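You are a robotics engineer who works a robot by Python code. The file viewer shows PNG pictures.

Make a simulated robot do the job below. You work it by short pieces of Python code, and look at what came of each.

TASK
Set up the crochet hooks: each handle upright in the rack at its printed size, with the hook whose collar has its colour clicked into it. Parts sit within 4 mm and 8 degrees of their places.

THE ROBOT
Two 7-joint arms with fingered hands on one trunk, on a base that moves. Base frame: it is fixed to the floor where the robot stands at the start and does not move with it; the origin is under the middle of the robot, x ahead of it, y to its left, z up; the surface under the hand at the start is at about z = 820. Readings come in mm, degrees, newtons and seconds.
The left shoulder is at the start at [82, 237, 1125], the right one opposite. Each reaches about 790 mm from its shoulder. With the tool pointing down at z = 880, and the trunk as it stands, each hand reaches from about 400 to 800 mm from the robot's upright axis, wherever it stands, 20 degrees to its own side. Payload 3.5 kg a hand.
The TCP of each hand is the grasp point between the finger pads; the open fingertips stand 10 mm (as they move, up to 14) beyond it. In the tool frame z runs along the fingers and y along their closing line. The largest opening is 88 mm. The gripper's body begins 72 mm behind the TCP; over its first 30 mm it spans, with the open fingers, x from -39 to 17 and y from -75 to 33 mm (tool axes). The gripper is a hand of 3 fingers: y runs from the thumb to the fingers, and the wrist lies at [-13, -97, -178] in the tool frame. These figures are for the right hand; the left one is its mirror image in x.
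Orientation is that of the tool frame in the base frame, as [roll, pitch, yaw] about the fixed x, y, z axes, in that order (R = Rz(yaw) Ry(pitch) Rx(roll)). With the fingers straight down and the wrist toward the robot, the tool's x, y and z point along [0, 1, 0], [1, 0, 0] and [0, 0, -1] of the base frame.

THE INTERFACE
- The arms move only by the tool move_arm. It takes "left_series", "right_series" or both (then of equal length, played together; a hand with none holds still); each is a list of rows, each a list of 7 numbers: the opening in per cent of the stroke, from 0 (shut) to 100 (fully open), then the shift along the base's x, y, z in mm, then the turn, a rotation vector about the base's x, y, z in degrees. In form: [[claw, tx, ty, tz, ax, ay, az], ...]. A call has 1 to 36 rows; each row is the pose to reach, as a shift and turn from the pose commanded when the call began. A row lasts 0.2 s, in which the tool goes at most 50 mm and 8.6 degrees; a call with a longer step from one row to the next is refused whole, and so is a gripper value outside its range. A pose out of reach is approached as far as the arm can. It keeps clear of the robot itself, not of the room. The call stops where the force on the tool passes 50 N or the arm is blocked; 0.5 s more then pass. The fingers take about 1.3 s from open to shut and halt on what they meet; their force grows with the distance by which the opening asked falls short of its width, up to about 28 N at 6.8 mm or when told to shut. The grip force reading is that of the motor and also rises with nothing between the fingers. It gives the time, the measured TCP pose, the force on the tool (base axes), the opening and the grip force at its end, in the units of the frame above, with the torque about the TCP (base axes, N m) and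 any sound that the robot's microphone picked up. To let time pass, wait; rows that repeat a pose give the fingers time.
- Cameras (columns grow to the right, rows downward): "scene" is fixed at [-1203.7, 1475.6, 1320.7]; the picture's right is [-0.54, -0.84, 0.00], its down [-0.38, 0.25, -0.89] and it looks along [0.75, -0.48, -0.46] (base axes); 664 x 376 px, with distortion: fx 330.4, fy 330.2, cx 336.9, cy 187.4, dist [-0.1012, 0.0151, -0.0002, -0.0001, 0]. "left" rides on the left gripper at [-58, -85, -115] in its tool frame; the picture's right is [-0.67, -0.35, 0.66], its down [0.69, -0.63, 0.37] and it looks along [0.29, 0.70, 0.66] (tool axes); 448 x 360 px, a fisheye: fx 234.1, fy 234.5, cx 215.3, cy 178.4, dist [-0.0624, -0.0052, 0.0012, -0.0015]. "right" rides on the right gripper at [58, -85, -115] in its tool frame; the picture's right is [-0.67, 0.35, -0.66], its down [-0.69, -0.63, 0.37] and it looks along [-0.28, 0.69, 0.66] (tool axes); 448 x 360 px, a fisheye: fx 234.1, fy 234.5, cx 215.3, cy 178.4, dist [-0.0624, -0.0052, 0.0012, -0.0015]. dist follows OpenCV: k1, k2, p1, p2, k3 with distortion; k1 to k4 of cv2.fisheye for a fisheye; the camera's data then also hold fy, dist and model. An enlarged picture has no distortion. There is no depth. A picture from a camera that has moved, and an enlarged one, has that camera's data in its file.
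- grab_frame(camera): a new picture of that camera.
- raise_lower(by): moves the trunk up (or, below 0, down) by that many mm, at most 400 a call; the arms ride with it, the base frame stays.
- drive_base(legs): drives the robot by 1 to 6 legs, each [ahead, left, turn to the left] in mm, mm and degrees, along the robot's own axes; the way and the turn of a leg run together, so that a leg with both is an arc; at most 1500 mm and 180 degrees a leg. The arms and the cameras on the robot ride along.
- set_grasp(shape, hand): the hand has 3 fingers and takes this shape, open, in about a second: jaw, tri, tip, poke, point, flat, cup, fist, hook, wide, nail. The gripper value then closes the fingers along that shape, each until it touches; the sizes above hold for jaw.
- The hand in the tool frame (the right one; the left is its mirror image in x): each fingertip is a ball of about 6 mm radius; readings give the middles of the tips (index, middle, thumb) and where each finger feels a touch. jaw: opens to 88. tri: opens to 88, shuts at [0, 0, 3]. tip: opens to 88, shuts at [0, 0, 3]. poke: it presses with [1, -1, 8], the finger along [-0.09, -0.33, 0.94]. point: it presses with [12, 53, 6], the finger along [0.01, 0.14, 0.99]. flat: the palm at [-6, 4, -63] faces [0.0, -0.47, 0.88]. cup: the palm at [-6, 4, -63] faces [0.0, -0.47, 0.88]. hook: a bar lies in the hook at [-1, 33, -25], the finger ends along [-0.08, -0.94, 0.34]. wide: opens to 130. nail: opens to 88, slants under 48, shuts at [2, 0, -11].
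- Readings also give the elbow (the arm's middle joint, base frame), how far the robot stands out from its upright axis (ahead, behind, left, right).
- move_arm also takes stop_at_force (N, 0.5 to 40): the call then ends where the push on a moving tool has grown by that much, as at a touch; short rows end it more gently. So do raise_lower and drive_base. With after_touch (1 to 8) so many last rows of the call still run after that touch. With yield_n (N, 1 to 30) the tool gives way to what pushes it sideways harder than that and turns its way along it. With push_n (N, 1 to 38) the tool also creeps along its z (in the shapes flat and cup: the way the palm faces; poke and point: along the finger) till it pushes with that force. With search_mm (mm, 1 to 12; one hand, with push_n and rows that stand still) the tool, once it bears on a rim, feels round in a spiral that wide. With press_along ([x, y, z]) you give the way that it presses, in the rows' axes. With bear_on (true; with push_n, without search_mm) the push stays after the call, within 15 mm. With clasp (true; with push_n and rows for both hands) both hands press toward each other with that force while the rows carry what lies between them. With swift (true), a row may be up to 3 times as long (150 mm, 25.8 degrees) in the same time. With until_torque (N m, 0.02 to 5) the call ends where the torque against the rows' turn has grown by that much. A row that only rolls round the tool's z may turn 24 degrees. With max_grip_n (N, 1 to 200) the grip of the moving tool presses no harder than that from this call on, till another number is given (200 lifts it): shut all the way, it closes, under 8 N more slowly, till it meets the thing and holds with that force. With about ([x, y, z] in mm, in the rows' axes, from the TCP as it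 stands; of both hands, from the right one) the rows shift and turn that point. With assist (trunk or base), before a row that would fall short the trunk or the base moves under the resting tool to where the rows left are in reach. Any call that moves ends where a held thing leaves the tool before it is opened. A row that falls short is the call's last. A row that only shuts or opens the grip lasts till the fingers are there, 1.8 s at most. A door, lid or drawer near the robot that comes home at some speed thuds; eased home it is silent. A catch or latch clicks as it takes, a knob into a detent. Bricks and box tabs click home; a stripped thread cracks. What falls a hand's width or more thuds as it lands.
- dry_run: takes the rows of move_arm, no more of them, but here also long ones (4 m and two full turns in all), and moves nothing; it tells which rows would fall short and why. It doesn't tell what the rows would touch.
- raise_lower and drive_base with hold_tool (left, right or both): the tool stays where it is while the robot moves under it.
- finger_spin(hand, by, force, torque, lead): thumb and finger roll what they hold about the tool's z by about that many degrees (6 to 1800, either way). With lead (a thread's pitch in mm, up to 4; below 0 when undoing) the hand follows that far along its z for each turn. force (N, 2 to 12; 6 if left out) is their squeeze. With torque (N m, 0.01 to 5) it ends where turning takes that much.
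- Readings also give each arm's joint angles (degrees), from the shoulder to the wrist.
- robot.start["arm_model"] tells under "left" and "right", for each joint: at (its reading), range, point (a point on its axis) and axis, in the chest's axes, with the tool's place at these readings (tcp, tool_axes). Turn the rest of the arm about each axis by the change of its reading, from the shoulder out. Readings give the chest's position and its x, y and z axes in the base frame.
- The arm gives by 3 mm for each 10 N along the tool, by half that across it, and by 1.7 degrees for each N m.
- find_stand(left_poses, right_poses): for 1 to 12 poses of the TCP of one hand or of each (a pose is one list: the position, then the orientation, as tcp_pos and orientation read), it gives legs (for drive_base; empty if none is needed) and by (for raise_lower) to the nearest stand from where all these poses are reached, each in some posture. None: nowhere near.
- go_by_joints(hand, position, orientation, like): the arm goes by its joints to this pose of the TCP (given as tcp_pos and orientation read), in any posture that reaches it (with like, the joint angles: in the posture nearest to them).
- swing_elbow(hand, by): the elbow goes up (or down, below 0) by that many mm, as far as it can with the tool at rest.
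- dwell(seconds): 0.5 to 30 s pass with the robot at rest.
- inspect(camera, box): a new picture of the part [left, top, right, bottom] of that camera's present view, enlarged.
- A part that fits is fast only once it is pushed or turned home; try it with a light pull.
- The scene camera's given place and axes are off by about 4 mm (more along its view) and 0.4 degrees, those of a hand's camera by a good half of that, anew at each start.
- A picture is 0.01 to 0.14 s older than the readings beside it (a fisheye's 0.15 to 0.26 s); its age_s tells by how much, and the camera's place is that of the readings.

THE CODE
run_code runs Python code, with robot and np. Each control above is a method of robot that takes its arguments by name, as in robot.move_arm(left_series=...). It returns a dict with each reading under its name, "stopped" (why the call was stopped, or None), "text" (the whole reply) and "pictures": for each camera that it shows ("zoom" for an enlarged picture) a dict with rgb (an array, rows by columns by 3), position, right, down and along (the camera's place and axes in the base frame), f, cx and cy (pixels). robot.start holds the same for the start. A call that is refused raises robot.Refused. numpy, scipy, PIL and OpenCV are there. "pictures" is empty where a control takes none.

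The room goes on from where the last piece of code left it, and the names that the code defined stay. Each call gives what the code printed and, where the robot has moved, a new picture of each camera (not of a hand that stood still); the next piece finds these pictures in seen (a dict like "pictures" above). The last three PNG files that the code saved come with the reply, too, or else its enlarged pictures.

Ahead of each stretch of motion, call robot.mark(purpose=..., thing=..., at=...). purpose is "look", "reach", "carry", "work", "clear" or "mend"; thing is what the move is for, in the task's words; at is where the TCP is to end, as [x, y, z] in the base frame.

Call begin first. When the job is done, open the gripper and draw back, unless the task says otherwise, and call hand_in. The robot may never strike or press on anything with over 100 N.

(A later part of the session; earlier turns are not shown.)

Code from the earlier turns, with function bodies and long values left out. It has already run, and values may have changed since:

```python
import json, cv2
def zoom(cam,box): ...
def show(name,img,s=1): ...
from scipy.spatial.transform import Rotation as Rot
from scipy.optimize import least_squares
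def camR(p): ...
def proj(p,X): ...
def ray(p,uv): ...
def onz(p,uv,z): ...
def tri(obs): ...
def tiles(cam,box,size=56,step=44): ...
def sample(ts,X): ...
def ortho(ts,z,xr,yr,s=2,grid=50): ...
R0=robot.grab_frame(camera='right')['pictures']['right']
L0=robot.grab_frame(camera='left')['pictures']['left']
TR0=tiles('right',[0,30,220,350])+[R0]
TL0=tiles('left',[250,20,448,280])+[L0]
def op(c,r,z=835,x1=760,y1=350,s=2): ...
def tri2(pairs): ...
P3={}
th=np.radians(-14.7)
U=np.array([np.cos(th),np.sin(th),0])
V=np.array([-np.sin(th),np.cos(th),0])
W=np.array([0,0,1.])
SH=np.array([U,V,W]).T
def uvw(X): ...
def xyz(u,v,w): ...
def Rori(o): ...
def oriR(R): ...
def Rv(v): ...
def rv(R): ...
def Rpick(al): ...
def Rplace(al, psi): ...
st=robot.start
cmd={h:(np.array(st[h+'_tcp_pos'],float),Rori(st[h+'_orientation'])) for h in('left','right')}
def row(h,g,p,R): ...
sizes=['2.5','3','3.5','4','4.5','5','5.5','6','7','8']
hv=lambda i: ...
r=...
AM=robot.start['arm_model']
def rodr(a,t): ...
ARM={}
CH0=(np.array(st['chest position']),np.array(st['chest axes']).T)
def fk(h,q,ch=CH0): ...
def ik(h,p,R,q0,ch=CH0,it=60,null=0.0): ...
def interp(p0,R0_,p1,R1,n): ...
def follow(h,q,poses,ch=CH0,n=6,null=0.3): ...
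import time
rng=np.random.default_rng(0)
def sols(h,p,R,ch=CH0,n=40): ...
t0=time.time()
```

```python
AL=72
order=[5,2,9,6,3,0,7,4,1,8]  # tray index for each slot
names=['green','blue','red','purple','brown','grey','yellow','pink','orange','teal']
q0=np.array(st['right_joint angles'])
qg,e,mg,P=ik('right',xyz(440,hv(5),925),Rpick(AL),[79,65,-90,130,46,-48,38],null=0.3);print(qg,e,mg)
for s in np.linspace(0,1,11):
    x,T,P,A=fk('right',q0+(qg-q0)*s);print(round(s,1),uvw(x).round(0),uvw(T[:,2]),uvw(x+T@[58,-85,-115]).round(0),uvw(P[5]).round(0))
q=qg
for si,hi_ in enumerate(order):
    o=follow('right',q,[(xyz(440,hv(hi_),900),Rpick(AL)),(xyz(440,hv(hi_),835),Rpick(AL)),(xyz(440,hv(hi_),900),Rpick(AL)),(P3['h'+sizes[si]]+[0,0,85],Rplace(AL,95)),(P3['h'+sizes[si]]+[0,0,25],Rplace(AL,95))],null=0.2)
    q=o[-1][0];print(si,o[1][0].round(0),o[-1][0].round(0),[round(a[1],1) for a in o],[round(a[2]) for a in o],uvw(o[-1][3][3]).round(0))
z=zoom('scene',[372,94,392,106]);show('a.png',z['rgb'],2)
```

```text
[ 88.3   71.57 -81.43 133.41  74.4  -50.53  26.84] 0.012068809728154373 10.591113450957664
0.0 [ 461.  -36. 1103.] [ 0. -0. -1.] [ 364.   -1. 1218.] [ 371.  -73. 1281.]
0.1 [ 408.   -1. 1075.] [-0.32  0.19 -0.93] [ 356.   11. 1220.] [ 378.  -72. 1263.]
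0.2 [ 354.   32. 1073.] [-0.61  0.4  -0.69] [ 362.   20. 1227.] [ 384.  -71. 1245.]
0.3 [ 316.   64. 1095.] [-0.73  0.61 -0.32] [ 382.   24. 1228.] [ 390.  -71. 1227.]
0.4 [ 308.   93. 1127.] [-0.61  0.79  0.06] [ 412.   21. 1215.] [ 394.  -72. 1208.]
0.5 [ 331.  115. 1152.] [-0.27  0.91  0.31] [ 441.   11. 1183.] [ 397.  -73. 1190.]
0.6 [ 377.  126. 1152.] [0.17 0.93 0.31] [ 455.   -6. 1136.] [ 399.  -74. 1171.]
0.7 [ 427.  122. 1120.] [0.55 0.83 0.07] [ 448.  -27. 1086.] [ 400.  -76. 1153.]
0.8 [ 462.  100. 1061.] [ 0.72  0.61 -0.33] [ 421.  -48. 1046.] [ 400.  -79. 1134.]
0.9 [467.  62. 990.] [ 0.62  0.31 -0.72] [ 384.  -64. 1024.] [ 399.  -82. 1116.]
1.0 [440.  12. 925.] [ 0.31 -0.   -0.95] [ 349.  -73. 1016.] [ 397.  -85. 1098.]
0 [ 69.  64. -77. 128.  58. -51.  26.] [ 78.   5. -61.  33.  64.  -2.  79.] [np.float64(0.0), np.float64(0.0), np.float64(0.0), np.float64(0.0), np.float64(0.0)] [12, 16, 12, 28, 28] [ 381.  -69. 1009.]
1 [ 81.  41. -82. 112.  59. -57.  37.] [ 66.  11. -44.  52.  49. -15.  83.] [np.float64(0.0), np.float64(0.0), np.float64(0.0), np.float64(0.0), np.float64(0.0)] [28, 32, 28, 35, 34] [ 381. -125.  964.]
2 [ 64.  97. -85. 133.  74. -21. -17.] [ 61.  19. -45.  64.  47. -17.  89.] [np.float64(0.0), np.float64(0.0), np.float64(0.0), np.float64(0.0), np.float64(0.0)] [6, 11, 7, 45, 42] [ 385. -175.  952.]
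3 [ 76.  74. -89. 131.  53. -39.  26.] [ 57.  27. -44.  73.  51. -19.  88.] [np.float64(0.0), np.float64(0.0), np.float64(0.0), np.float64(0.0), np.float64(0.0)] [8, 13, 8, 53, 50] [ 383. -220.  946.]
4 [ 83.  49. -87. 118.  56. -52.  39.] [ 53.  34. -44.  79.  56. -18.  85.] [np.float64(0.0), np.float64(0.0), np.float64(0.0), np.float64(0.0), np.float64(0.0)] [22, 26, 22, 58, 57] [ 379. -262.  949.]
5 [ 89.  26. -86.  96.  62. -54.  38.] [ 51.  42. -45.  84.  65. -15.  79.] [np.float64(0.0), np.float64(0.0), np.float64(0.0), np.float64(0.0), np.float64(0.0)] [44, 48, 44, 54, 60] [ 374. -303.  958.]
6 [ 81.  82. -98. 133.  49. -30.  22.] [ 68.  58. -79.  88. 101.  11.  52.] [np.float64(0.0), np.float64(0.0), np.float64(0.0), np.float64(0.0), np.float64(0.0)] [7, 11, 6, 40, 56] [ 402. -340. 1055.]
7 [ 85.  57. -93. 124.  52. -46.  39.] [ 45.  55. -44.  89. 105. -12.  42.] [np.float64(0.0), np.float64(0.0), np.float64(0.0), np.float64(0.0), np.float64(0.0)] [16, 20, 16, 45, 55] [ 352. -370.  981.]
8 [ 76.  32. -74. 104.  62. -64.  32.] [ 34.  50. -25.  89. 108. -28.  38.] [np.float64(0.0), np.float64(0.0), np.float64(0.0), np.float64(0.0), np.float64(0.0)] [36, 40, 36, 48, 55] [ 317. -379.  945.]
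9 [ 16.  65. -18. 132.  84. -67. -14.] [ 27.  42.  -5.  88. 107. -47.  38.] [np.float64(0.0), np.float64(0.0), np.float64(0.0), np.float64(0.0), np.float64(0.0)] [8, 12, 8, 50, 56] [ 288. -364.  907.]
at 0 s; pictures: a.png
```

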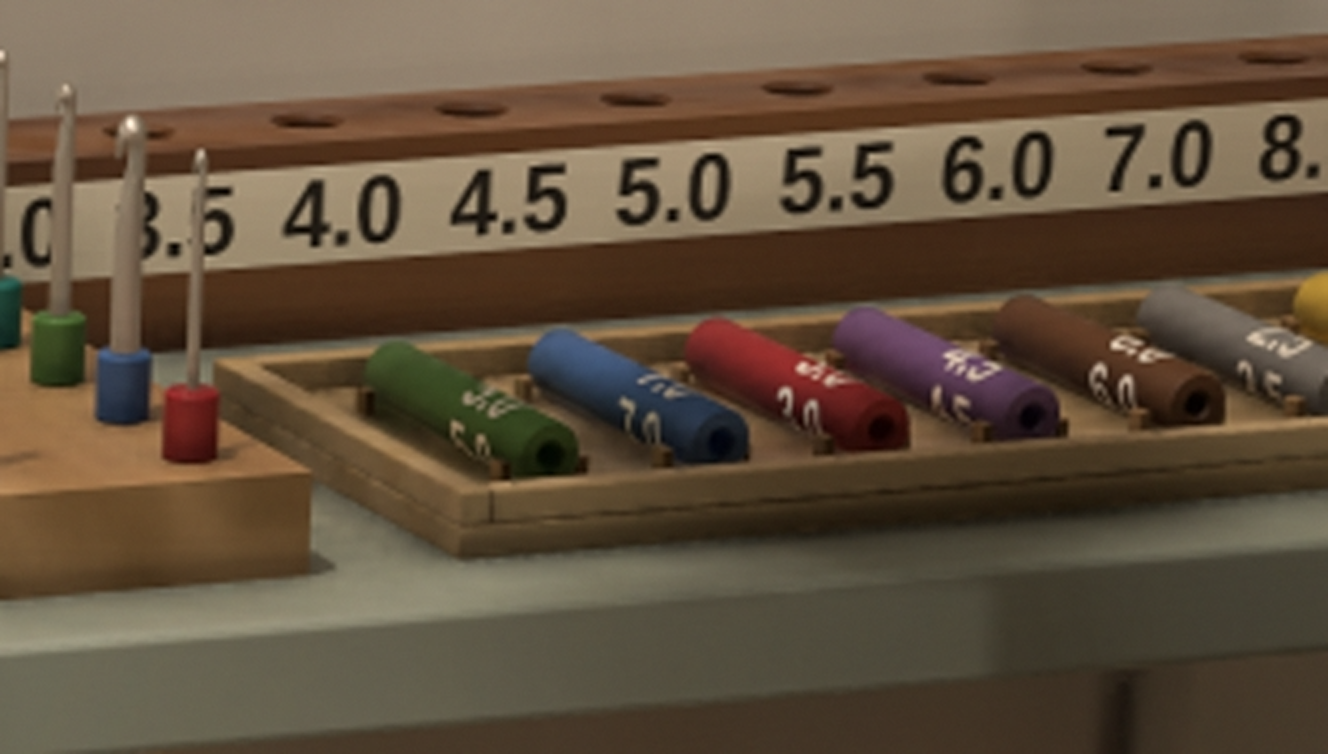

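```python
last={}
def upd(r):
    global last
    last=r;return r
def pose(h,r=None):
    r=r or last;return np.array(r[h+'_tcp_pos'],float),Rori(r[h+'_orientation'])
def brief(r,h):
    p,R=pose(h,r)
    print('t',r['t'],'stop',r['stopped'],'uvw',uvw(p),'F',uvw(r[h+'_force']),'T',r[h+'_wrist_torque'],'w',r[h+'_grip_width'],'gf',r[h+'_grasp_force'],'q',np.round(r[h+'_joint angles']))
    for k in r:
        if k not in st and k not in('text',): print('   ',k,':',r[k])
p=xyz(440,hv(5),915);R=Rpick(AL)
robot.mark(purpose='reach',thing='grey 2.5 handle',at=list(map(float,xyz(440,hv(5),835))))
r=upd(robot.go_by_joints(hand='right',position=list(map(float,p)),orientation=list(map(float,oriR(R))),like=[float(a) for a in qg]))
cmd['right']=(p,R)
print(r['text'])
```

```text
t: 4.2
left_tcp_pos: [469.6, 264.9, 1071.3]
left_orientation: [-179.9, 0.1, 90.0]
left_force: [-0.1, 0.1, -0.5]
left_wrist_torque: [0.01, 0.0, 0.0]
left_grip_width: 87.8
left_grasp_force: 0.0
left_shape: jaw
left_fingertips: [[-5.5, 49.2, 1.8], [8.5, 49.9, 2.5], [-0.7, -50.0, 1.1]]
left_joint angles: [70.6, 86.3, -32.5, 126.1, 110.3, -104.2, 90.6]
left_elbow: [214.9, 503.8, 1165.4]
right_tcp_pos: [427.1, -99.7, 914.8]
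right_orientation: [179.9, 17.9, 165.2]
right_force: [-1.0, -0.4, 0.1]
right_wrist_torque: [0.0, 0.02, 0.01]
right_grip_width: 88.0
right_grasp_force: 0.0
right_shape: jaw
right_fingertips: [[5.0, 49.0, 2.7], [-9.2, 49.0, 2.5], [0.2, -50.1, 1.7]]
right_joint angles: [86.8, 71.7, -80.9, 134.1, 72.8, -50.7, 27.5]
right_elbow: [292.2, -454.6, 1153.9]
trunk travel left (down, up): [-200.0, 255.0]
robot x, y, heading: [-0.6, 2.2, -0.1]
stands out: [535.0, 230.0, 572.0, 524.0]
chest position: [25.3, -0.9, 1120.2]
chest axes: [[0.9843, -0.0001, -0.1765], [0.0, 1.0, -0.0003], [0.1765, 0.0003, 0.9843]]
at 4 s; pictures: scene, right
```

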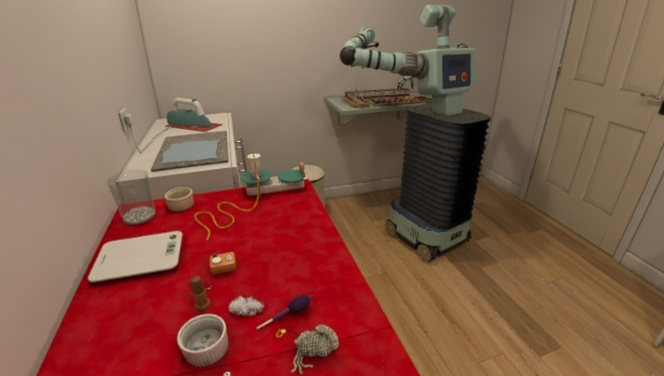

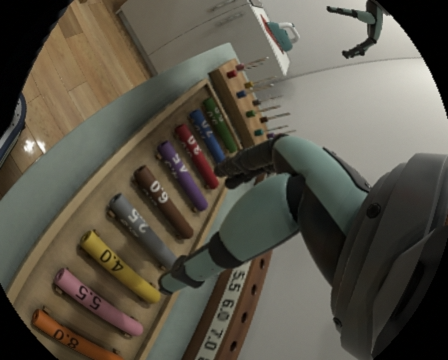

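```python
def plane_img(ts,o,a,b,na,nb,s):
    # image: columns along a, rows along b, origin o at pixel (0,0)
    X=o+np.arange(na)[None,:,None]/s*a+np.arange(nb)[:,None,None]/s*b
    return sample(ts,X)
def top(ts,z,ur,vr,s=2,grid=50):
    im=plane_img(ts,xyz(ur[1],vr[1],z),-V,-U,int((vr[1]-vr[0])*s),int((ur[1]-ur[0])*s),s)
    if grid:
        for x in range(int(np.ceil(ur[0]/grid))*grid,int(ur[1]),grid):
            r=int(round((ur[1]-x)*s));im[r:r+1,::4]=255;cv2.putText(im,str(x),(2,r-2),0,0.45,(255,255,0),1)
        for y in range(int(np.ceil(vr[0]/grid))*grid,int(vr[1]),grid):
            c=int(round((vr[1]-y)*s));im[::4,c:c+1]=255;cv2.putText(im,str(y),(c+2,12),0,0.45,(255,255,0),1)
    return im
VIEWS={}
def grabview(name,cam,box,size=56,step=44):
    f=robot.grab_frame(camera=cam);p=f['pictures'][cam]
    ts=(tiles(cam,box,size,step) if box else [])+[p]
    VIEWS[name]=dict(cam=cam,ts=ts,full=p,tool=pose(cam,last) if cam!='scene' else None);return ts
VIEWS['R0']=dict(cam='right',ts=TR0,full=R0,tool=pose('right',st));VIEWS['L0']=dict(cam='left',ts=TL0,full=L0,tool=pose('left',st))
t0=time.time();TR1=grabview('R1','right',[10,40,300,360]);print(time.time()-t0,len(TR1))
for k,v in VIEWS.items():
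    p,R=v['tool'];print(k,(v['full']['position']-p)@R,(camR(v['full'])@R).round(4).tolist())
show('a.png',top(TR1,834,(350,700),(-200,420),2.2));show('b.png',top(TR0,834,(350,700),(-200,420),2.2))
```

```text
47.85567092895508 50
R0 [  60.1   -85.6  -114.05] [[-0.6694, 0.349, -0.6558], [-0.6862, -0.6287, 0.3659], [-0.2845, 0.695, 0.6603]]
L0 [ -57.2   -85.8  -114.05] [[-0.6696, -0.3477, 0.6563], [0.6856, -0.6293, 0.3661], [0.2857, 0.6951, 0.6597]]
R1 [  55.23  -85.26 -113.41] [[-0.6692, 0.3499, -0.6555], [-0.6872, -0.627, 0.3668], [-0.2827, 0.696, 0.6601]]
at 4 s; pictures: a.png, b.png
```

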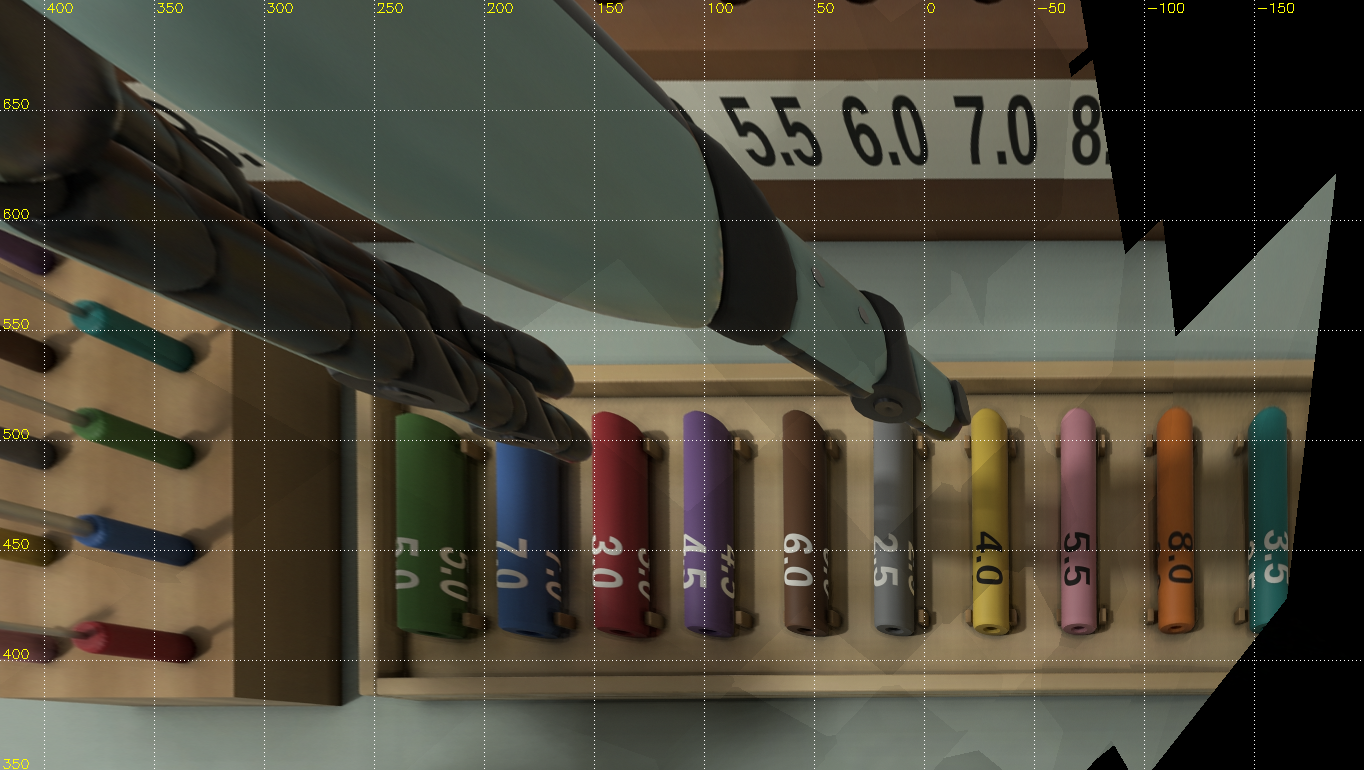

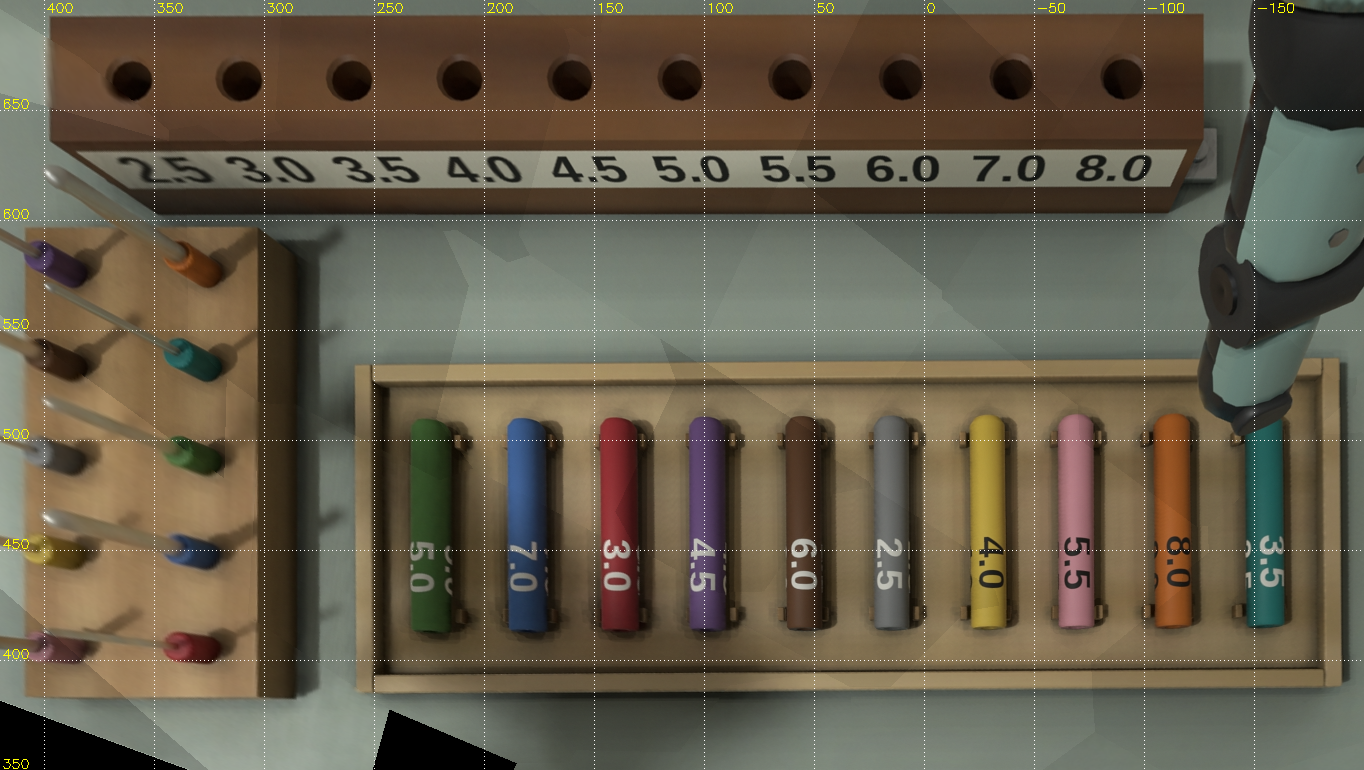

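```python
for cam in ('right','left'):
    f=robot.grab_frame(camera=cam);p=f['pictures'][cam];print(f.keys(),f['text']);print(p['position'],p['age_s'])
    tp,R=pose(cam);print((p['position']-tp)@R)
print(seen['right']['position'], last['pictures'].keys())
print(open('now.json').read()[:1500])
show('a.png',np.hstack([R0['rgb'],VIEWS['R1']['full']['rgb']]),1.6)
```

```text
dict_keys(['stopped', 'text', 'taken', 'pictures']) taken
[ 320.8 -160.  1005.6] 0.217
[  55.23  -85.26 -113.41]
dict_keys(['stopped', 'text', 'taken', 'pictures']) taken
[ 384.1  207.9 1185.8] 0.234
[ -57.2   -85.7  -114.25]
[ 320.8 -160.  1005.6] dict_keys([])
{"scene": "pics/090_scene", "right": "pics/090_right", "left": "pics/090_left"}
at 4 s; pictures: a.png
```

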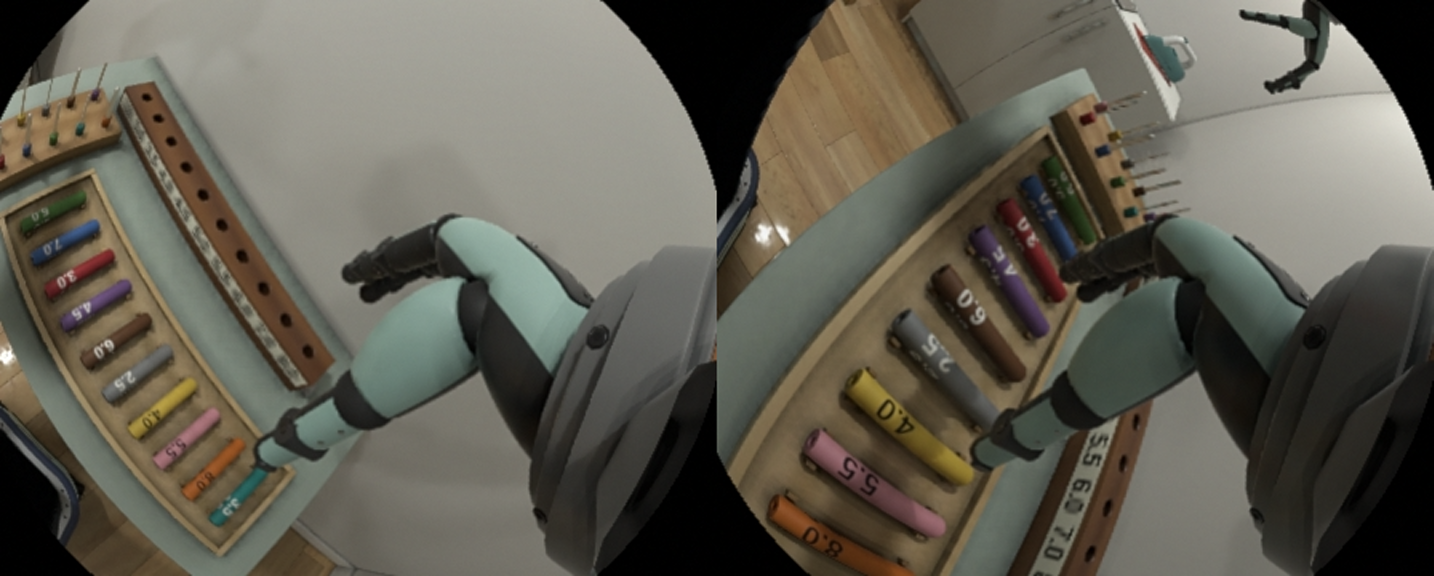

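```python
from scipy.ndimage import gaussian_filter1d
MOUNT={'right':(np.array([58,-85,-115.]),camR(R0)@pose('right',st)[1]),'left':(np.array([-58,-85,-115.]),camR(L0)@pose('left',st)[1])}
def samplecam(ts,q):
    sh=q.shape[:-1];q=q.reshape(-1,3);out=np.zeros((len(q),3),np.float32);best=np.full(len(q),-1.0);idx=np.full(len(q),-1)
    UV=[]
    for i,p in enumerate(ts):
        if p.get('model'):
            pp=dict(p,position=np.zeros(3),right=[1,0,0],down=[0,1,0],along=[0,0,1]);uv=proj(pp,q)
        else: uv=np.stack([p['f']*q[:,0]/q[:,2]+p['cx'],p['f']*q[:,1]/q[:,2]+p['cy']],-1)
        h,w=p['rgb'].shape[:2]
        m=np.minimum(np.minimum(uv[:,0],w-1-uv[:,0]),np.minimum(uv[:,1],h-1-uv[:,1]))
        sc=np.where((m>=0)&((q[:,2]>0)|bool(p.get('model'))),(0.5 if p.get('model') else 1+m),-1)
        k=sc>best;best[k]=sc[k];idx[k]=i;UV.append(uv)
    from scipy.ndimage import map_coordinates
    for i,p in enumerate(ts):
        k=idx==i
        if k.any():
            for c in range(3): out[k,c]=map_coordinates(p['rgb'][...,c].astype(np.float32),[UV[i][k,1],UV[i][k,0]],order=1)
    return out.reshape(sh+(3,)),idx.reshape(sh)
def Rz2(a): return Rv([0,0,a])
def line(A,B,step=6,m=2):
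    A=np.array(A,float);B=np.array(B,float);return ('l',A,B,0.0)
def edgepts(e,C,n):
    if e[0]=='l':
        _,A,B,r=e;s=(np.arange(n)+.5)/n;X=A+(B-A)*s[:,None];t=np.tile((B-A)/np.linalg.norm(B-A),(n,1))
        if r:
            d=X-C;d-=np.sum(d*t,1)[:,None]*t;D=np.linalg.norm(d,axis=1)[:,None];d/=D;nn=np.cross(d,t)
            X=X+r*(nn*np.sqrt(1-(r/D)**2))-d*(r*r/D)
        return X,t
    _,c,a,b,r,a0,a1=e;s=np.radians(a0+(a1-a0)*(np.arange(n)+.5)/n)[:,None]
    return c+r*(a*np.cos(s)+b*np.sin(s)),-a*np.sin(s)+b*np.cos(s)
def measure(view,C,Rc,X,t,w=2.0,thr=6):
    # C,Rc: camera centre and world->camera rotation in the frame of X
    n=np.cross(X-C,t);n/=np.linalg.norm(n,axis=1,keepdims=True)
    D=np.linalg.norm(X-C,axis=1);ds=0.08;s=np.arange(-w-0.6,w+0.6,ds)
    Q=X[:,None,None,:]+s[None,:,None,None]*n[:,None,None,:]+np.array([-.5,0,.5])[None,None,:,None]*t[:,None,None,:]
    im,idx=samplecam(view['ts'],(Q-C)@Rc.T)
    im=im.mean(2);g=np.linalg.norm(gaussian_filter1d(im,2.5,axis=1,order=1,mode='nearest'),axis=2)/ds
    gw=g*np.exp(-0.5*(s/w)**2)[None]*(np.abs(s)<=w)[None]
    k=gw.argmax(1);ar=np.arange(len(X));k=np.clip(k,4,len(s)-5)
    for _ in range(4):
        k=np.clip(k+np.where(g[ar,k+1]>g[ar,k],1,0)-np.where(g[ar,k-1]>np.maximum(g[ar,k],g[ar,k+1]),1,0),2,len(s)-3)
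    a,b,c=g[ar,k-1],g[ar,k],g[ar,k+1];den=a-2*b+c
    off=np.clip(0.5*(a-c)/np.where(den<-1e-6,den,-1e-6),-1,1)
    so=s[k]+off*ds;ii=idx.reshape(len(X),-1)
    ok=(b>thr)&(np.abs(so)<w)&(ii.min(1)>=0)&((idx[ar,k,1]<len(view['ts'])-1)|(len(view['ts'])==1))
    d=(X+so[:,None]*n-C)@Rc.T;d/=np.linalg.norm(d,axis=1,keepdims=True)
    return d,ok,so
def resid(C,Rc,X,t,d):
    dw=d@Rc;n=np.cross(dw,t);n/=np.linalg.norm(n,axis=1,keepdims=True);return np.sum((X-C)*n,1)
ex,ey,ez=np.eye(3)
PAR=dict(ru=636.2,rv=123.6,ryaw=0.,rz=869.,rhl=236.5,rhd=26.,pitch=45.5,hr=8.65,lz1=863.,lz0=839.,sz=820.,
 tu=461.3,tv=35.,tyaw=0.35,thl=222.,thw=73.5,tz=836.,tt=8.,hz=834.,hrad=8.,hu0=-47.5,hu1=47.5,
 bu=486.,bv=346.,byaw=0.,bhl=104.,bhw=51.5,bz=843.,cr=6.,cz=858.,bpu=42.,bpv=60.)
for i in range(10): PAR['hv%d'%i]=189-42.*i
def rackX(P,u,v,z): return np.array([P['ru'],P['rv'],0])+Rz2c(P['ryaw'])@np.array([u,v,z])
def trayX(P,u,v,z): return np.array([P['tu'],P['tv'],0])+Rz2c(P['tyaw'])@np.array([u,v,z])
def blkX(P,u,v,z): return np.array([P['bu'],P['bv'],0])+Rz2c(P['byaw'])@np.array([u,v,z])
def Rz2c(a):
    c,s=np.cos(np.radians(a)),np.sin(np.radians(a));return np.array([[c,-s,0],[s,c,0],[0,0,1]])
def holeX(P,i): return rackX(P,0,(4.5-i)*P['pitch'],P['rz'])
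HOOK={'pink':(-2,1),'yellow':(-1,1),'grey':(0,1),'brown':(1,1),'purple':(2,1),'red':(-2,-1),'blue':(-1,-1),'green':(0,-1),'teal':(1,-1),'orange':(2,-1)}
def hookX(P,k,z): return blkX(P,HOOK[k][0]*P['bpu'],HOOK[k][1]*P['bpv']/2,z)
def model(P):
    E={};r=lambda*a:rackX(P,*a);t=lambda*a:trayX(P,*a);b=lambda*a:blkX(P,*a)
    L,D,z=P['rhl'],P['rhd'],P['rz']
    E['rback']=(('l',r(D,-L+5,z),r(D,L-5,z),0),30);E['rfront']=(('l',r(-D,-L+5,z),r(-D,L-5,z),0),30)
    E['rL']=(('l',r(-D+3,L,z),r(D-3,L,z),0),8);E['rR']=(('l',r(-D+3,-L,z),r(D-3,-L,z),0),8)
    for k in('lz0','lz1'): E[k]=(('l',r(-D,-L+20,P[k]),r(-D,L-70,P[k]),0),30)
    E['rbot']=(('l',r(-D,-L+5,P['sz']),r(-D,L-90,P['sz']),0),20)
    for i in range(10): E['hole%d'%i]=(('c',holeX(P,i),ex,ey,P['hr'],0,360),16)
    L,D,z,w=P['thl'],P['thw'],P['tz'],P['tt']
    E['tback']=(('l',t(D,-L+10,z),t(D,L-10,z),0),30);E['tfin']=(('l',t(-D+w,-L+10,z),t(-D+w,L-10,z),0),30)
    E['tbin']=(('l',t(D-w,-L+10,z),t(D-w,L-10,z),0),30);E['tfout']=(('l',t(-D,-L+10,z),t(-D,L-10,z),0),30)
    for s in(1,-1):
        E['tout%d'%s]=(('l',t(-D+10,s*L,z),t(D-10,s*L,z),0),14);E['tin%d'%s]=(('l',t(-D+10,s*(L-w),z),t(D-10,s*(L-w),z),0),14)
    for i in range(10):
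        for s in(1,-1): E['hs%d_%d'%(i,s)]=(('l',t(-30,P['hv%d'%i],P['hz']),t(30,P['hv%d'%i],P['hz']),s*P['hrad']),8)
        E['he%d'%i]=(('c',t(P['hu0'],P['hv%d'%i],P['hz']),ey,ez,P['hrad'],200,340),5)
    L,D,z=P['bhl'],P['bhw'],P['bz']
    E['bback']=(('l',b(L,-D+5,z),b(L,D-5,z),0),10);E['bfront']=(('l',b(-L,-D+5,z),b(-L,D-5,z),0),10)
    for s in(1,-1): E['bs%d'%s]=(('l',b(-L+5,s*D,z),b(L-5,s*D,z),0),16)
    for k in HOOK:
        for s in(1,-1): E['col%s_%d'%(k,s)]=(('l',hookX(P,k,P['bz']+3),hookX(P,k,P['cz']-3),s*P['cr']),3)
    return E
def campose(v,P,name):
    h=v['cam'];tp,R=v['tool'];g=lambda k:np.array([P.get(k+a,0.) for a in 'xyz'])
    C=tp+R@(MOUNT[h][0]+g(h+'p'))+g(name+'p')+g(h+'b');Rc=MOUNT[h][1]@Rv(g(h+'r')).T@R.T@Rv(g(name+'r')).T
    return C@SH,Rc@SH
def handmask(v,d):
    p=dict(v['full'],position=np.zeros(3),right=[1,0,0],down=[0,1,0],along=[0,0,1]);uv=proj(p,d)
    if v['cam']=='left': uv=np.stack([432-uv[:,0],uv[:,1]],1)
    poly=np.array(v.get('mask',[[153,275],[205,228],[208,165],[280,128],[330,150],[448,140],[448,360],[330,360],[315,235],[235,275],[165,298]]),np.float32)
    return np.array([cv2.pointPolygonTest(poly,(float(a),float(b)),False)<0 for a,b in uv])
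def collect(P,vn,w,skip=lambda n,k:False):
    E=model(P);OB={}
    for n in vn:
        v=VIEWS[n];C,Rc=campose(v,P,n);ks=[k for k in E if not skip(n,k) and not any(k.startswith(a) for a in v.get('gone',[]))]
        XT=[edgepts(E[k][0],C,E[k][1]) for k in ks];X=np.vstack([a for a,b in XT]);t=np.vstack([b for a,b in XT])
        d,ok,so=measure(v,C,Rc,X,t,w);ok&=handmask(v,d);OB[n]=(ks,d,ok)
    return OB
def allres(P,OB):
    E=model(P);out={}
    for n,(ks,d,ok) in OB.items():
        C,Rc=campose(VIEWS[n],P,n);XT=[edgepts(E[k][0],C,E[k][1]) for k in ks];X=np.vstack([a for a,b in XT]);t=np.vstack([b for a,b in XT])
        out[n]=resid(C,Rc,X[ok],t[ok],d[ok])
    return out
def fit(P,OB,prior,sig=0.25,nfev=12):
    ks=list(prior);x0=np.array([P.get(k,0.) for k in ks]);mu=np.array([prior[k][0] for k in ks]);sd=np.array([prior[k][1] for k in ks])
    def f(x):
        Q=dict(P,**dict(zip(ks,x)));r=np.concatenate(list(allres(Q,OB).values()))/sig
        r=np.sign(r)*np.sqrt(np.log1p(r*r))*0.6
        return np.r_[r,(x-mu)/sd]
    s=least_squares(f,x0,max_nfev=nfev,x_scale='jac');cov=np.linalg.inv(s.jac.T@s.jac)
    return dict(P,**dict(zip(ks,s.x))),dict(zip(ks,np.sqrt(np.diag(cov))))
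PAR0=dict(PAR)
def mkprior(vn,vp=1.5,vr=0.07):
    pr={k:(v,5.) for k,v in PAR0.items()};pr['sz']=(820,1.5)
    for h in set(VIEWS[n]['cam'] for n in vn):
        for a in'xyz': pr[h+'p'+a]=(0,1.5);pr[h+'r'+a]=(0,0.25)
    for n in vn:
        for a in'xyz': pr[n+'p'+a]=(0,vp);pr[n+'r'+a]=(0,vr)
    return pr
vn=['R0','R1','L0']
for n in vn:
    v=VIEWS[n];tp,R=v['tool'];o=v['full']['position']-(tp+R@MOUNT[v['cam']][0])
    for a,b in zip('xyz',o): PAR[n+'p'+a]=b
t0=time.time()
for w in (3,2,1.2):
    OB=collect(PAR,vn,w);PAR,SD=fit(PAR,OB,mkprior(vn),sig=w/5,nfev=8)
    print(w,{n:(len(r),np.median(np.abs(r)).round(3)) for n,r in allres(PAR,OB).items()},time.time()-t0)
print({k:(round(float(v),2),round(float(SD[k]),2)) for k,v in PAR.items()})
```

```text
3 {'R0': (796, np.float64(0.192)), 'R1': (485, np.float64(0.209)), 'L0': (600, np.float64(0.168))} 12.081951141357422
2 {'R0': (792, np.float64(0.108)), 'R1': (496, np.float64(0.108)), 'L0': (589, np.float64(0.101))} 22.652891397476196
1.2 {'R0': (763, np.float64(0.081)), 'R1': (486, np.float64(0.083)), 'L0': (584, np.float64(0.09))} 32.67120432853699
{'ru': (635.91, 1.42), 'rv': (121.72, 1.27), 'ryaw': (0.17, 0.15), 'rz': (867.19, 0.98), 'rhl': (238.78, 0.89), 'rhd': (27.0, 0.14), 'pitch': (45.7, 0.17), 'hr': (8.17, 0.04), 'lz1': (863.89, 0.99), 'lz0': (839.53, 1.02), 'sz': (820.69, 1.06), 'tu': (459.5, 1.14), 'tv': (32.79, 1.12), 'tyaw': (0.49, 0.15), 'thl': (223.16, 0.82), 'thw': (74.16, 0.28), 'tz': (834.67, 1.03), 'tt': (7.58, 0.06), 'hz': (834.98, 1.03), 'hrad': (7.9, 0.04), 'hu0': (-46.87, 0.19), 'hu1': (47.5, 5.0), 'bu': (484.89, 1.33), 'bv': (345.75, 1.48), 'byaw': (0.14, 0.16), 'bhl': (104.4, 0.39), 'bhw': (51.77, 0.2), 'bz': (842.83, 1.02), 'cr': (6.34, 0.04), 'cz': (858.0, 5.0), 'bpu': (41.74, 0.16), 'bpv':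 (59.75, 0.25), 'hv0': (188.66, 0.7), 'hv1': (144.85, 0.55), 'hv2': (102.99, 0.41), 'hv3': (63.25, 0.27), 'hv4': (19.6, 0.16), 'hv5': (-20.14, 0.15), 'hv6': (-63.76, 0.26), 'hv7': (-103.55, 0.39), 'hv8': (-147.09, 0.55), 'hv9': (-188.72, 0.7), 'R0px': (-1.73, 1.14), 'R0py': (0.68, 1.15), 'R0pz': (-0.55, 1.08), 'R1px': (1.77, 1.16), 'R1py': (-0.21, 1.17), 'R1pz': (-0.02, 0.96), 'L0px': (0.34, 1.24), 'L0py': (-0.16, 1.27), 'L0pz': (-0.03, 1.24), 'rightpx': (-0.99, 1.05), 'rightrx': (-0.09, 0.06), 'rightpy': (-1.48, 1.07), 'rightry': (0.1, 0.06), 'rightpz': (1.12, 1.13), 'rightrz': (-0.15, 0.15), 'leftpx': (-0.16, 1.27), 'leftrx': (0.24, 0.1), 'leftpy': (0.34, 1.24), 'leftry': (0.23, 0.08), 'leftpz': (0.03, 1.24), 'leftrz': (0.17, 0.15), 'R0rx': (-0.02, 0.06), 'R0ry': (0.02, 0.06), 'R0rz': (-0.02, 0.05), 'R1rx': (0.02, 0.06), 'R1ry': (0.03, 0.06), 'R1rz': (0.04, 0.05), 'L0rx': (0.02, 0.07), 'L0ry': (0.02, 0.07), 'L0rz': (-0.01, 0.07)}
at 4 s; pictures: none, as the robot has not moved
```

```python
def camtool(p,h):
    R=camR(p).T@MOUNT[h][1];return p['position']-R@MOUNT[h][0],R
for n in vn:
    v=VIEWS[n];v['read']=v['tool'];v['tool']=camtool(v['full'],v['cam'])
    for a in 'xyz': PAR[n+'p'+a]=0;PAR[n+'r'+a]=0
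PAR,SD=fit(PAR,OB,mkprior(vn,0.2,0.02),sig=0.5,nfev=10)
OB=collect(PAR,vn,1.0);PAR,SD=fit(PAR,OB,mkprior(vn,0.2,0.02),sig=0.2,nfev=10)
print({n:(len(r),np.median(np.abs(r)).round(3)) for n,r in allres(PAR,OB).items()})
def ppar(): print(', '.join('%s=%.2f(%.2f)'%(k,v,SD.get(k,0)) for k,v in PAR.items()))
ppar()
def vcam(name,X,span,n=500,up=(0,0,1),P=None):
    # virtual camera of a stored view, looking at X (shelf frame); returns image and projector
    v=VIEWS[name];C,Rc=campose(v,P or PAR,name);X=np.asarray(X,float);d=X-C;D=np.linalg.norm(d);d/=D
    a=np.cross(d,up);a/=np.linalg.norm(a);b=np.cross(d,a);s=n/span
    g=(np.arange(n)-n/2)/s;Q=X+g[None,:,None]*a+g[:,None,None]*b
    im=samplecam(v['ts'],(Q-C)@Rc.T)[0].clip(0,255).astype(np.uint8)
    def pr(Y):
        q=np.asarray(Y,float)-C;k=D/(q@d);return np.stack([(q@a)*k*s+n/2,(q@b)*k*s+n/2],-1)
    def un(uv): 
        r=X+(uv[0]-n/2)/s*a+(uv[1]-n/2)/s*b-C;return C,r/np.linalg.norm(r)
    pr.C=C;pr.un=un;pr.s=s;pr.D=D
    return np.ascontiguousarray(im),pr
def ball(im,pr,X,r=6,col=(255,255,0)):
    c=pr(X);cv2.circle(im,(int(c[0]*16),int(c[1]*16)),int(16*r*pr.s*pr.D/np.linalg.norm(X-pr.C)),col,1,cv2.LINE_AA,4)
def gam(im,g=0.6): return (255*(im/255.)**g).astype(np.uint8)
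tp,R=VIEWS['R1']['tool'];tips=[uvw(tp+R@np.array(a)) for a in last['right_fingertips']]
ims=[]
for X in (0.5*(tips[0]+tips[1]),tips[2]):
    im,pr=vcam('R1',X,70,650,up=uvw(-R[:,2]));im=gam(im)
    for a in tips: ball(im,pr,a)
    ims.append(im)
show('a.png',np.hstack(ims))
```

```text
{'R0': (749, np.float64(0.076)), 'R1': (486, np.float64(0.078)), 'L0': (577, np.float64(0.089))}
ru=637.88(0.45), rv=122.76(0.55), ryaw=0.27(0.12), rz=867.20(0.82), rhl=238.65(0.38), rhd=27.01(0.09), pitch=45.68(0.07), hr=8.18(0.03), lz1=863.93(0.83), lz0=839.59(0.84), sz=820.83(0.85), tu=461.70(0.29), tv=33.55(0.34), tyaw=0.58(0.12), thl=223.08(0.32), thw=74.12(0.12), tz=834.62(0.83), tt=7.56(0.05), hz=834.85(0.83), hrad=7.90(0.02), hu0=-46.89(0.10), hu1=47.50(5.00), bu=486.53(0.71), bv=346.40(0.65), byaw=0.25(0.12), bhl=104.37(0.17), bhw=51.72(0.10), bz=842.78(0.84), cr=6.34(0.03), cz=858.00(5.00), bpu=41.72(0.07), bpv=59.68(0.14), hv0=188.64(0.28), hv1=144.87(0.23), hv2=103.02(0.18), hv3=63.29(0.14), hv4=19.66(0.11), hv5=-20.10(0.12), hv6=-63.71(0.14), hv7=-103.50(0.18), hv8=-147.04(0.24), hv9=-188.66(0.30), R0px=-0.07(0.20), R0py=-0.04(0.20), R0pz=0.01(0.19), R1px=0.02(0.20), R1py=0.06(0.20), R1pz=-0.03(0.19), L0px=0.05(0.20), L0py=-0.02(0.20), L0pz=0.00(0.20), rightpx=-2.08(0.33), rightrx=-0.11(0.04), rightpy=-0.44(0.37), rightry=0.06(0.03), rightpz=0.97(0.83), rightrz=-0.19(0.11), leftpx=-1.01(0.63), leftrx=0.17(0.07), leftpy=2.76(0.83), leftry=0.22(0.04), leftpz=-0.22(0.91), leftrz=0.09(0.12), R0rx=-0.01(0.02), R0ry=0.00(0.02), R0rz=0.02(0.02), R1rx=0.01(0.02), R1ry=0.00(0.02), R1rz=-0.02(0.02), L0rx=0.00(0.02), L0ry=0.00(0.02), L0rz=-0.00(0.02)
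at 4 s; pictures: a.png
```

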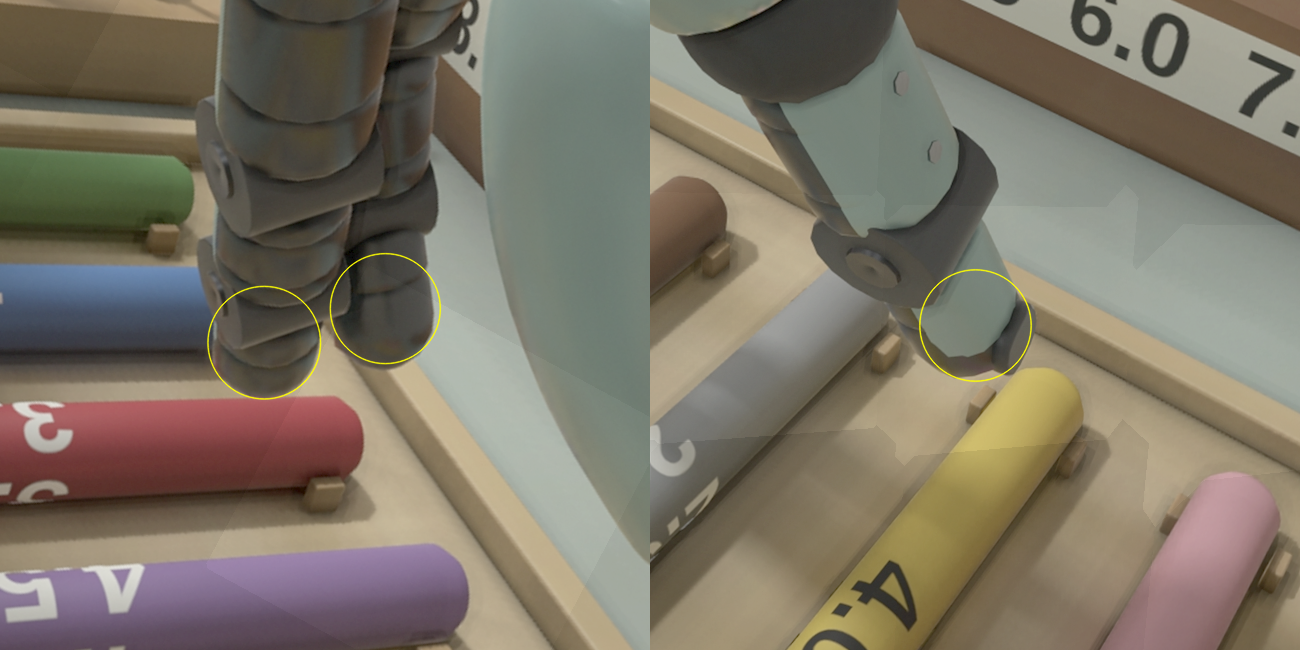

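```python
def drawE(im,pr,e,col=(255,255,0),n=24):
    X,t=edgepts(e,pr.C,n)
    for c in pr(X): cv2.circle(im,(int(c[0]*16),int(c[1]*16)),10,col,-1,cv2.LINE_AA,4)
E=model(PAR);ims=[]
for n,X,k in (('R0',holeX(PAR,7),'hole7'),('L0',holeX(PAR,0),'hole0'),('R1',holeX(PAR,8),'hole8')):
    im,pr=vcam(n,X,36,440);im=gam(im);drawE(im,pr,E[k][0]);ims.append(im)
ims2=[]
for n,X,k in (('R1',trayX(PAR,-47,PAR['hv6'],PAR['hz']),6),('R1',trayX(PAR,47,PAR['hv7'],PAR['hz']),7),('R1',trayX(PAR,-47,PAR['hv5'],PAR['hz']),5)):
    im,pr=vcam(n,X,40,440);im=gam(im)
    for uu in(PAR['hu0'],48): drawE(im,pr,('c',trayX(PAR,uu,PAR['hv%d'%k],PAR['hz']),ey,ez,7.9,0,360))
    ims2.append(im)
show('a.png',np.vstack([np.hstack(ims),np.hstack(ims2)]))
```

```text
at 4 s; pictures: a.png
```

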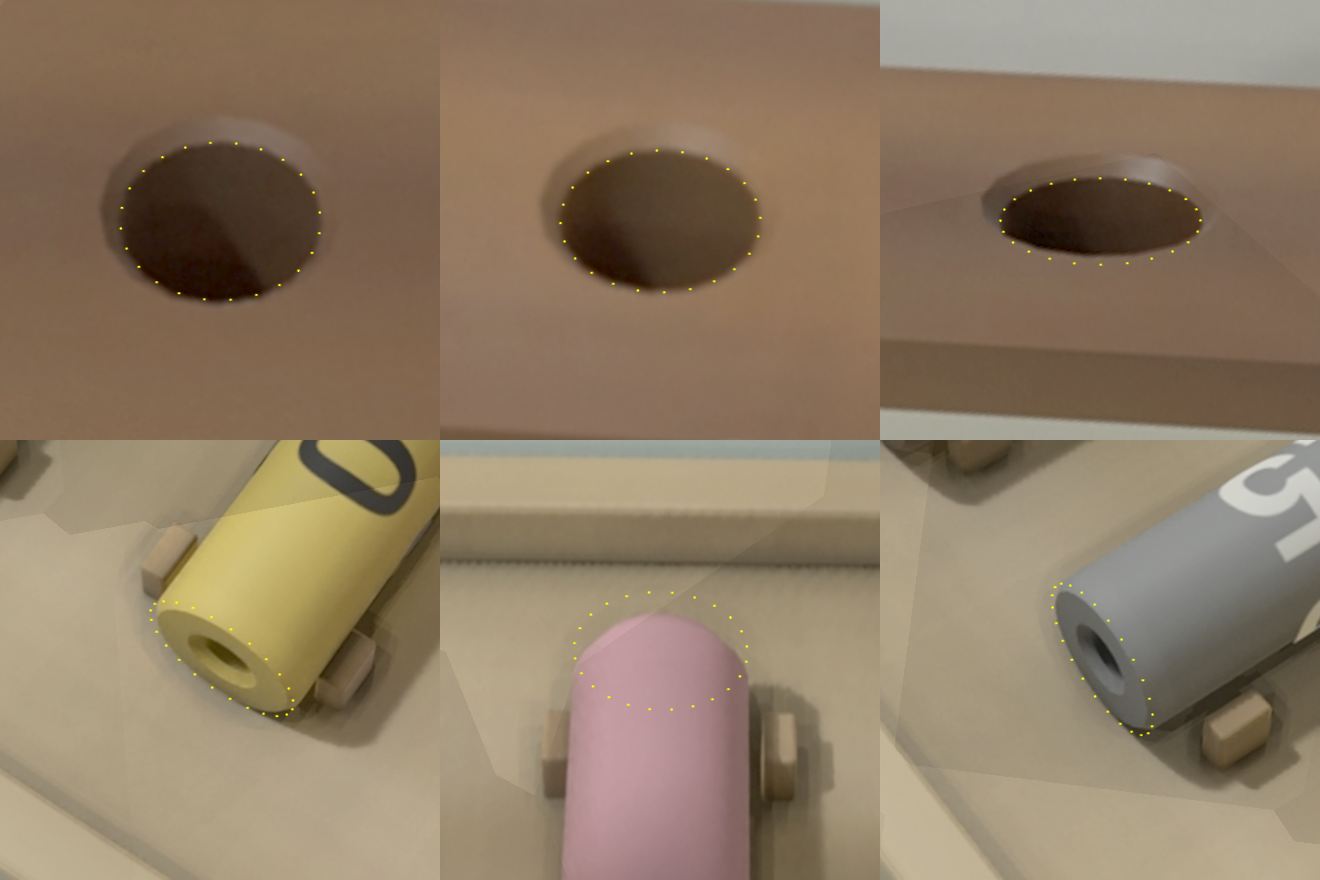

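```python
from scipy.spatial.transform import Slerp
from scipy.interpolate import CubicSpline, PchipInterpolator
LOG=[]
def true(h):
    p=robot.grab_frame(camera=h)['pictures'][h];return camtool(p,h)
def S2B(X): return SH@np.asarray(X,float)
def mkrows(cur,poses,grips):
    return [[float(g)]+[float(a) for a in (p-cur[0])]+[float(a) for a in rv(R@cur[1].T)] for (p,R),g in zip(poses,grips)]
def ease(n):
    s=np.arange(1,n+1)/n;return 0.5*s+0.5*(3*s*s-2*s**3) if n>2 else s
def lin(cur,p,R,n,e=True):
    w=rv(R@cur[1].T);return [(cur[0]+(p-cur[0])*s,Rv(w*s)@cur[1]) for s in (ease(n) if e else np.arange(1,n+1)/n)]
def go(h,cur,poses,grips,quiet=False,**kw):
    if np.isscalar(grips): grips=[grips]*len(poses)
    r=upd(robot.move_arm(**{h+'_series':mkrows(cur,poses,grips)},**kw))
    t=true(h);rd=pose(h,r);e=t[0]-poses[-1][0]
    LOG.append(dict(h=h,goal=poses[-1],true=t,read=rd,q=r[h+'_joint angles'],start=cur,F=r[h+'_force']))
    if not quiet:
        brief(r,h);print('   true',uvw(t[0]),'true-goal',uvw(e),uvw(rv(t[1]@poses[-1][1].T)),'true-read',uvw(t[0]-rd[0]),'tips',r[h+'_fingertips'])
    return r,t
def Rpk(): return Rv([0,0,PAR['tyaw']])@Rpick(AL)
def pickpos(i,dz=3.0,d=26.5): return S2B(trayX(PAR,PAR['hu0']+d,PAR['hv%d'%i],PAR['hz']+dz))
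cur=true('right')
r,cur=go('right',cur,lin(cur,pickpos(5,22),Rpk(),5),34)
```

```text
t 5.7 stop None uvw [439.88  13.88 856.9 ] F [0.23 1.09 0.4 ] T [0.01, -0.01, 0.01] w 28.0 gf 0.1 q [ 78.  67. -82. 131.  60. -49.  29.]
    right joints allow a turn about the tool's z of : [130.0, -260.0]
   true [440.86  13.7  857.41] true-goal [-0.66  0.45  0.56] [-0.06 -0.16 -0.09] true-read [ 0.99 -0.18  0.51] tips [[5.0, 15.7, 2.6], [-9.2, 20.3, 2.5], [1.3, -14.9, 0.7]]
at 6 s; pictures: scene, right
```

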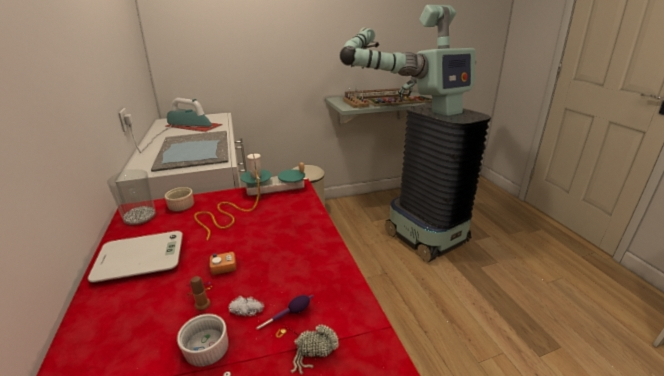

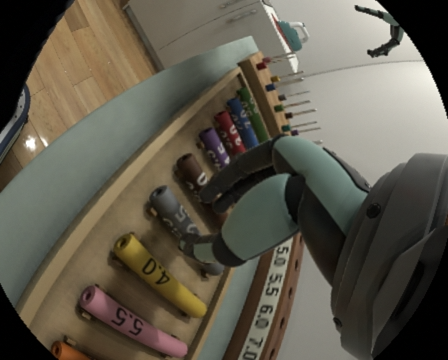

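```python
d=robot.dry_run(right_series=[[34,0,0,0,0,0,0]]);print(d['text'])
rd=pose('right');print((np.array(d['right fingertips at the last pose, as now bent (base frame)'])-rd[0])@rd[1])
def grabview(name,cam,box,size=56,step=44):
    f=robot.grab_frame(camera=cam);p=f['pictures'][cam]
    ts=(tiles(cam,box,size,step) if box else [])+[p]
    VIEWS[name]=dict(cam=cam,ts=ts,full=p,tool=camtool(p,cam),read=pose(cam,last));return ts
grabview('R2','right',[40,40,320,360],70,60)
VIEWS['R2']['mask']=[[175,240],[200,190],[245,148],[280,128],[330,150],[448,140],[448,360],[330,360],[300,235],[240,268],[215,282],[180,262]]
vn=['R0','R1','L0','R2']
for w in (2.5,1.2):
    OB=collect(PAR,vn,w);pr_=mkprior(vn,0.2,0.02)
    for a in 'xyz': pr_['R2p'+a]=(0,2.);pr_['R2r'+a]=(0,0.2)
    PAR,SD=fit(PAR,OB,pr_,sig=w/6,nfev=8)
print({n:(len(r),np.median(np.abs(r)).round(3)) for n,r in allres(PAR,OB).items()});ppar()
tp,R=VIEWS['R2']['tool'];tips=[uvw(tp+R@np.array(a)) for a in last['right_fingertips']]
im,pr=vcam('R2',uvw(tp),110,900,up=(0,0,1));im=gam(im)
for a in tips: ball(im,pr,a)
show('a.png',im)
```

```text
every row is in reach
right fingertips at the last pose, as now bent (base frame): [[429.0, -82.0, 854.0], [443.0, -82.0, 858.0], [425.0, -112.0, 857.0]]
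[[  4.65  15.71   1.49]
 [ -9.49  19.13   1.93]
 [  0.46 -14.36  -0.23]]
{'R0': (760, np.float64(0.088)), 'R1': (489, np.float64(0.081)), 'L0': (583, np.float64(0.095)), 'R2': (450, np.float64(0.154))}
ru=637.69(0.45), rv=122.86(0.55), ryaw=0.33(0.11), rz=867.35(0.82), rhl=238.59(0.37), rhd=26.94(0.09), pitch=45.67(0.07), hr=8.16(0.03), lz1=863.92(0.83), lz0=839.56(0.84), sz=820.84(0.85), tu=461.70(0.29), tv=33.52(0.34), tyaw=0.64(0.11), thl=223.06(0.32), thw=74.10(0.12), tz=834.58(0.83), tt=7.54(0.05), hz=834.87(0.83), hrad=7.90(0.02), hu0=-46.87(0.09), hu1=47.50(5.00), bu=486.22(0.70), bv=346.38(0.65), byaw=0.30(0.12), bhl=104.33(0.17), bhw=51.71(0.10), bz=842.72(0.83), cr=6.33(0.03), cz=858.00(5.00), bpu=41.72(0.07), bpv=59.71(0.14), hv0=188.60(0.28), hv1=144.85(0.23), hv2=103.01(0.18), hv3=63.28(0.14), hv4=19.66(0.11), hv5=-20.11(0.11), hv6=-63.72(0.14), hv7=-103.47(0.18), hv8=-147.00(0.24), hv9=-188.63(0.29), R0px=-0.07(0.20), R0py=-0.03(0.20), R0pz=0.00(0.19), R1px=0.02(0.20), R1py=0.07(0.20), R1pz=-0.03(0.19), L0px=0.04(0.20), L0py=-0.02(0.20), L0pz=0.00(0.20), rightpx=-2.13(0.33), rightrx=-0.12(0.04), rightpy=-0.54(0.36), rightry=0.04(0.03), rightpz=1.03(0.83), rightrz=-0.25(0.11), leftpx=-1.02(0.63), leftrx=0.16(0.07), leftpy=2.42(0.82), leftry=0.20(0.04), leftpz=-0.16(0.91), leftrz=0.05(0.12), R0rx=-0.00(0.02), R0ry=0.00(0.02), R0rz=0.02(0.02), R1rx=0.01(0.02), R1ry=0.00(0.02), R1rz=-0.02(0.02), L0rx=0.00(0.02), L0ry=0.00(0.02), L0rz=-0.00(0.02), R2px=0.16(0.23), R2rx=0.03(0.03), R2py=-1.92(0.23), R2ry=0.13(0.05), R2pz=1.45(0.32), R2rz=0.15(0.02)
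at 6 s; pictures: scene, a.png
```

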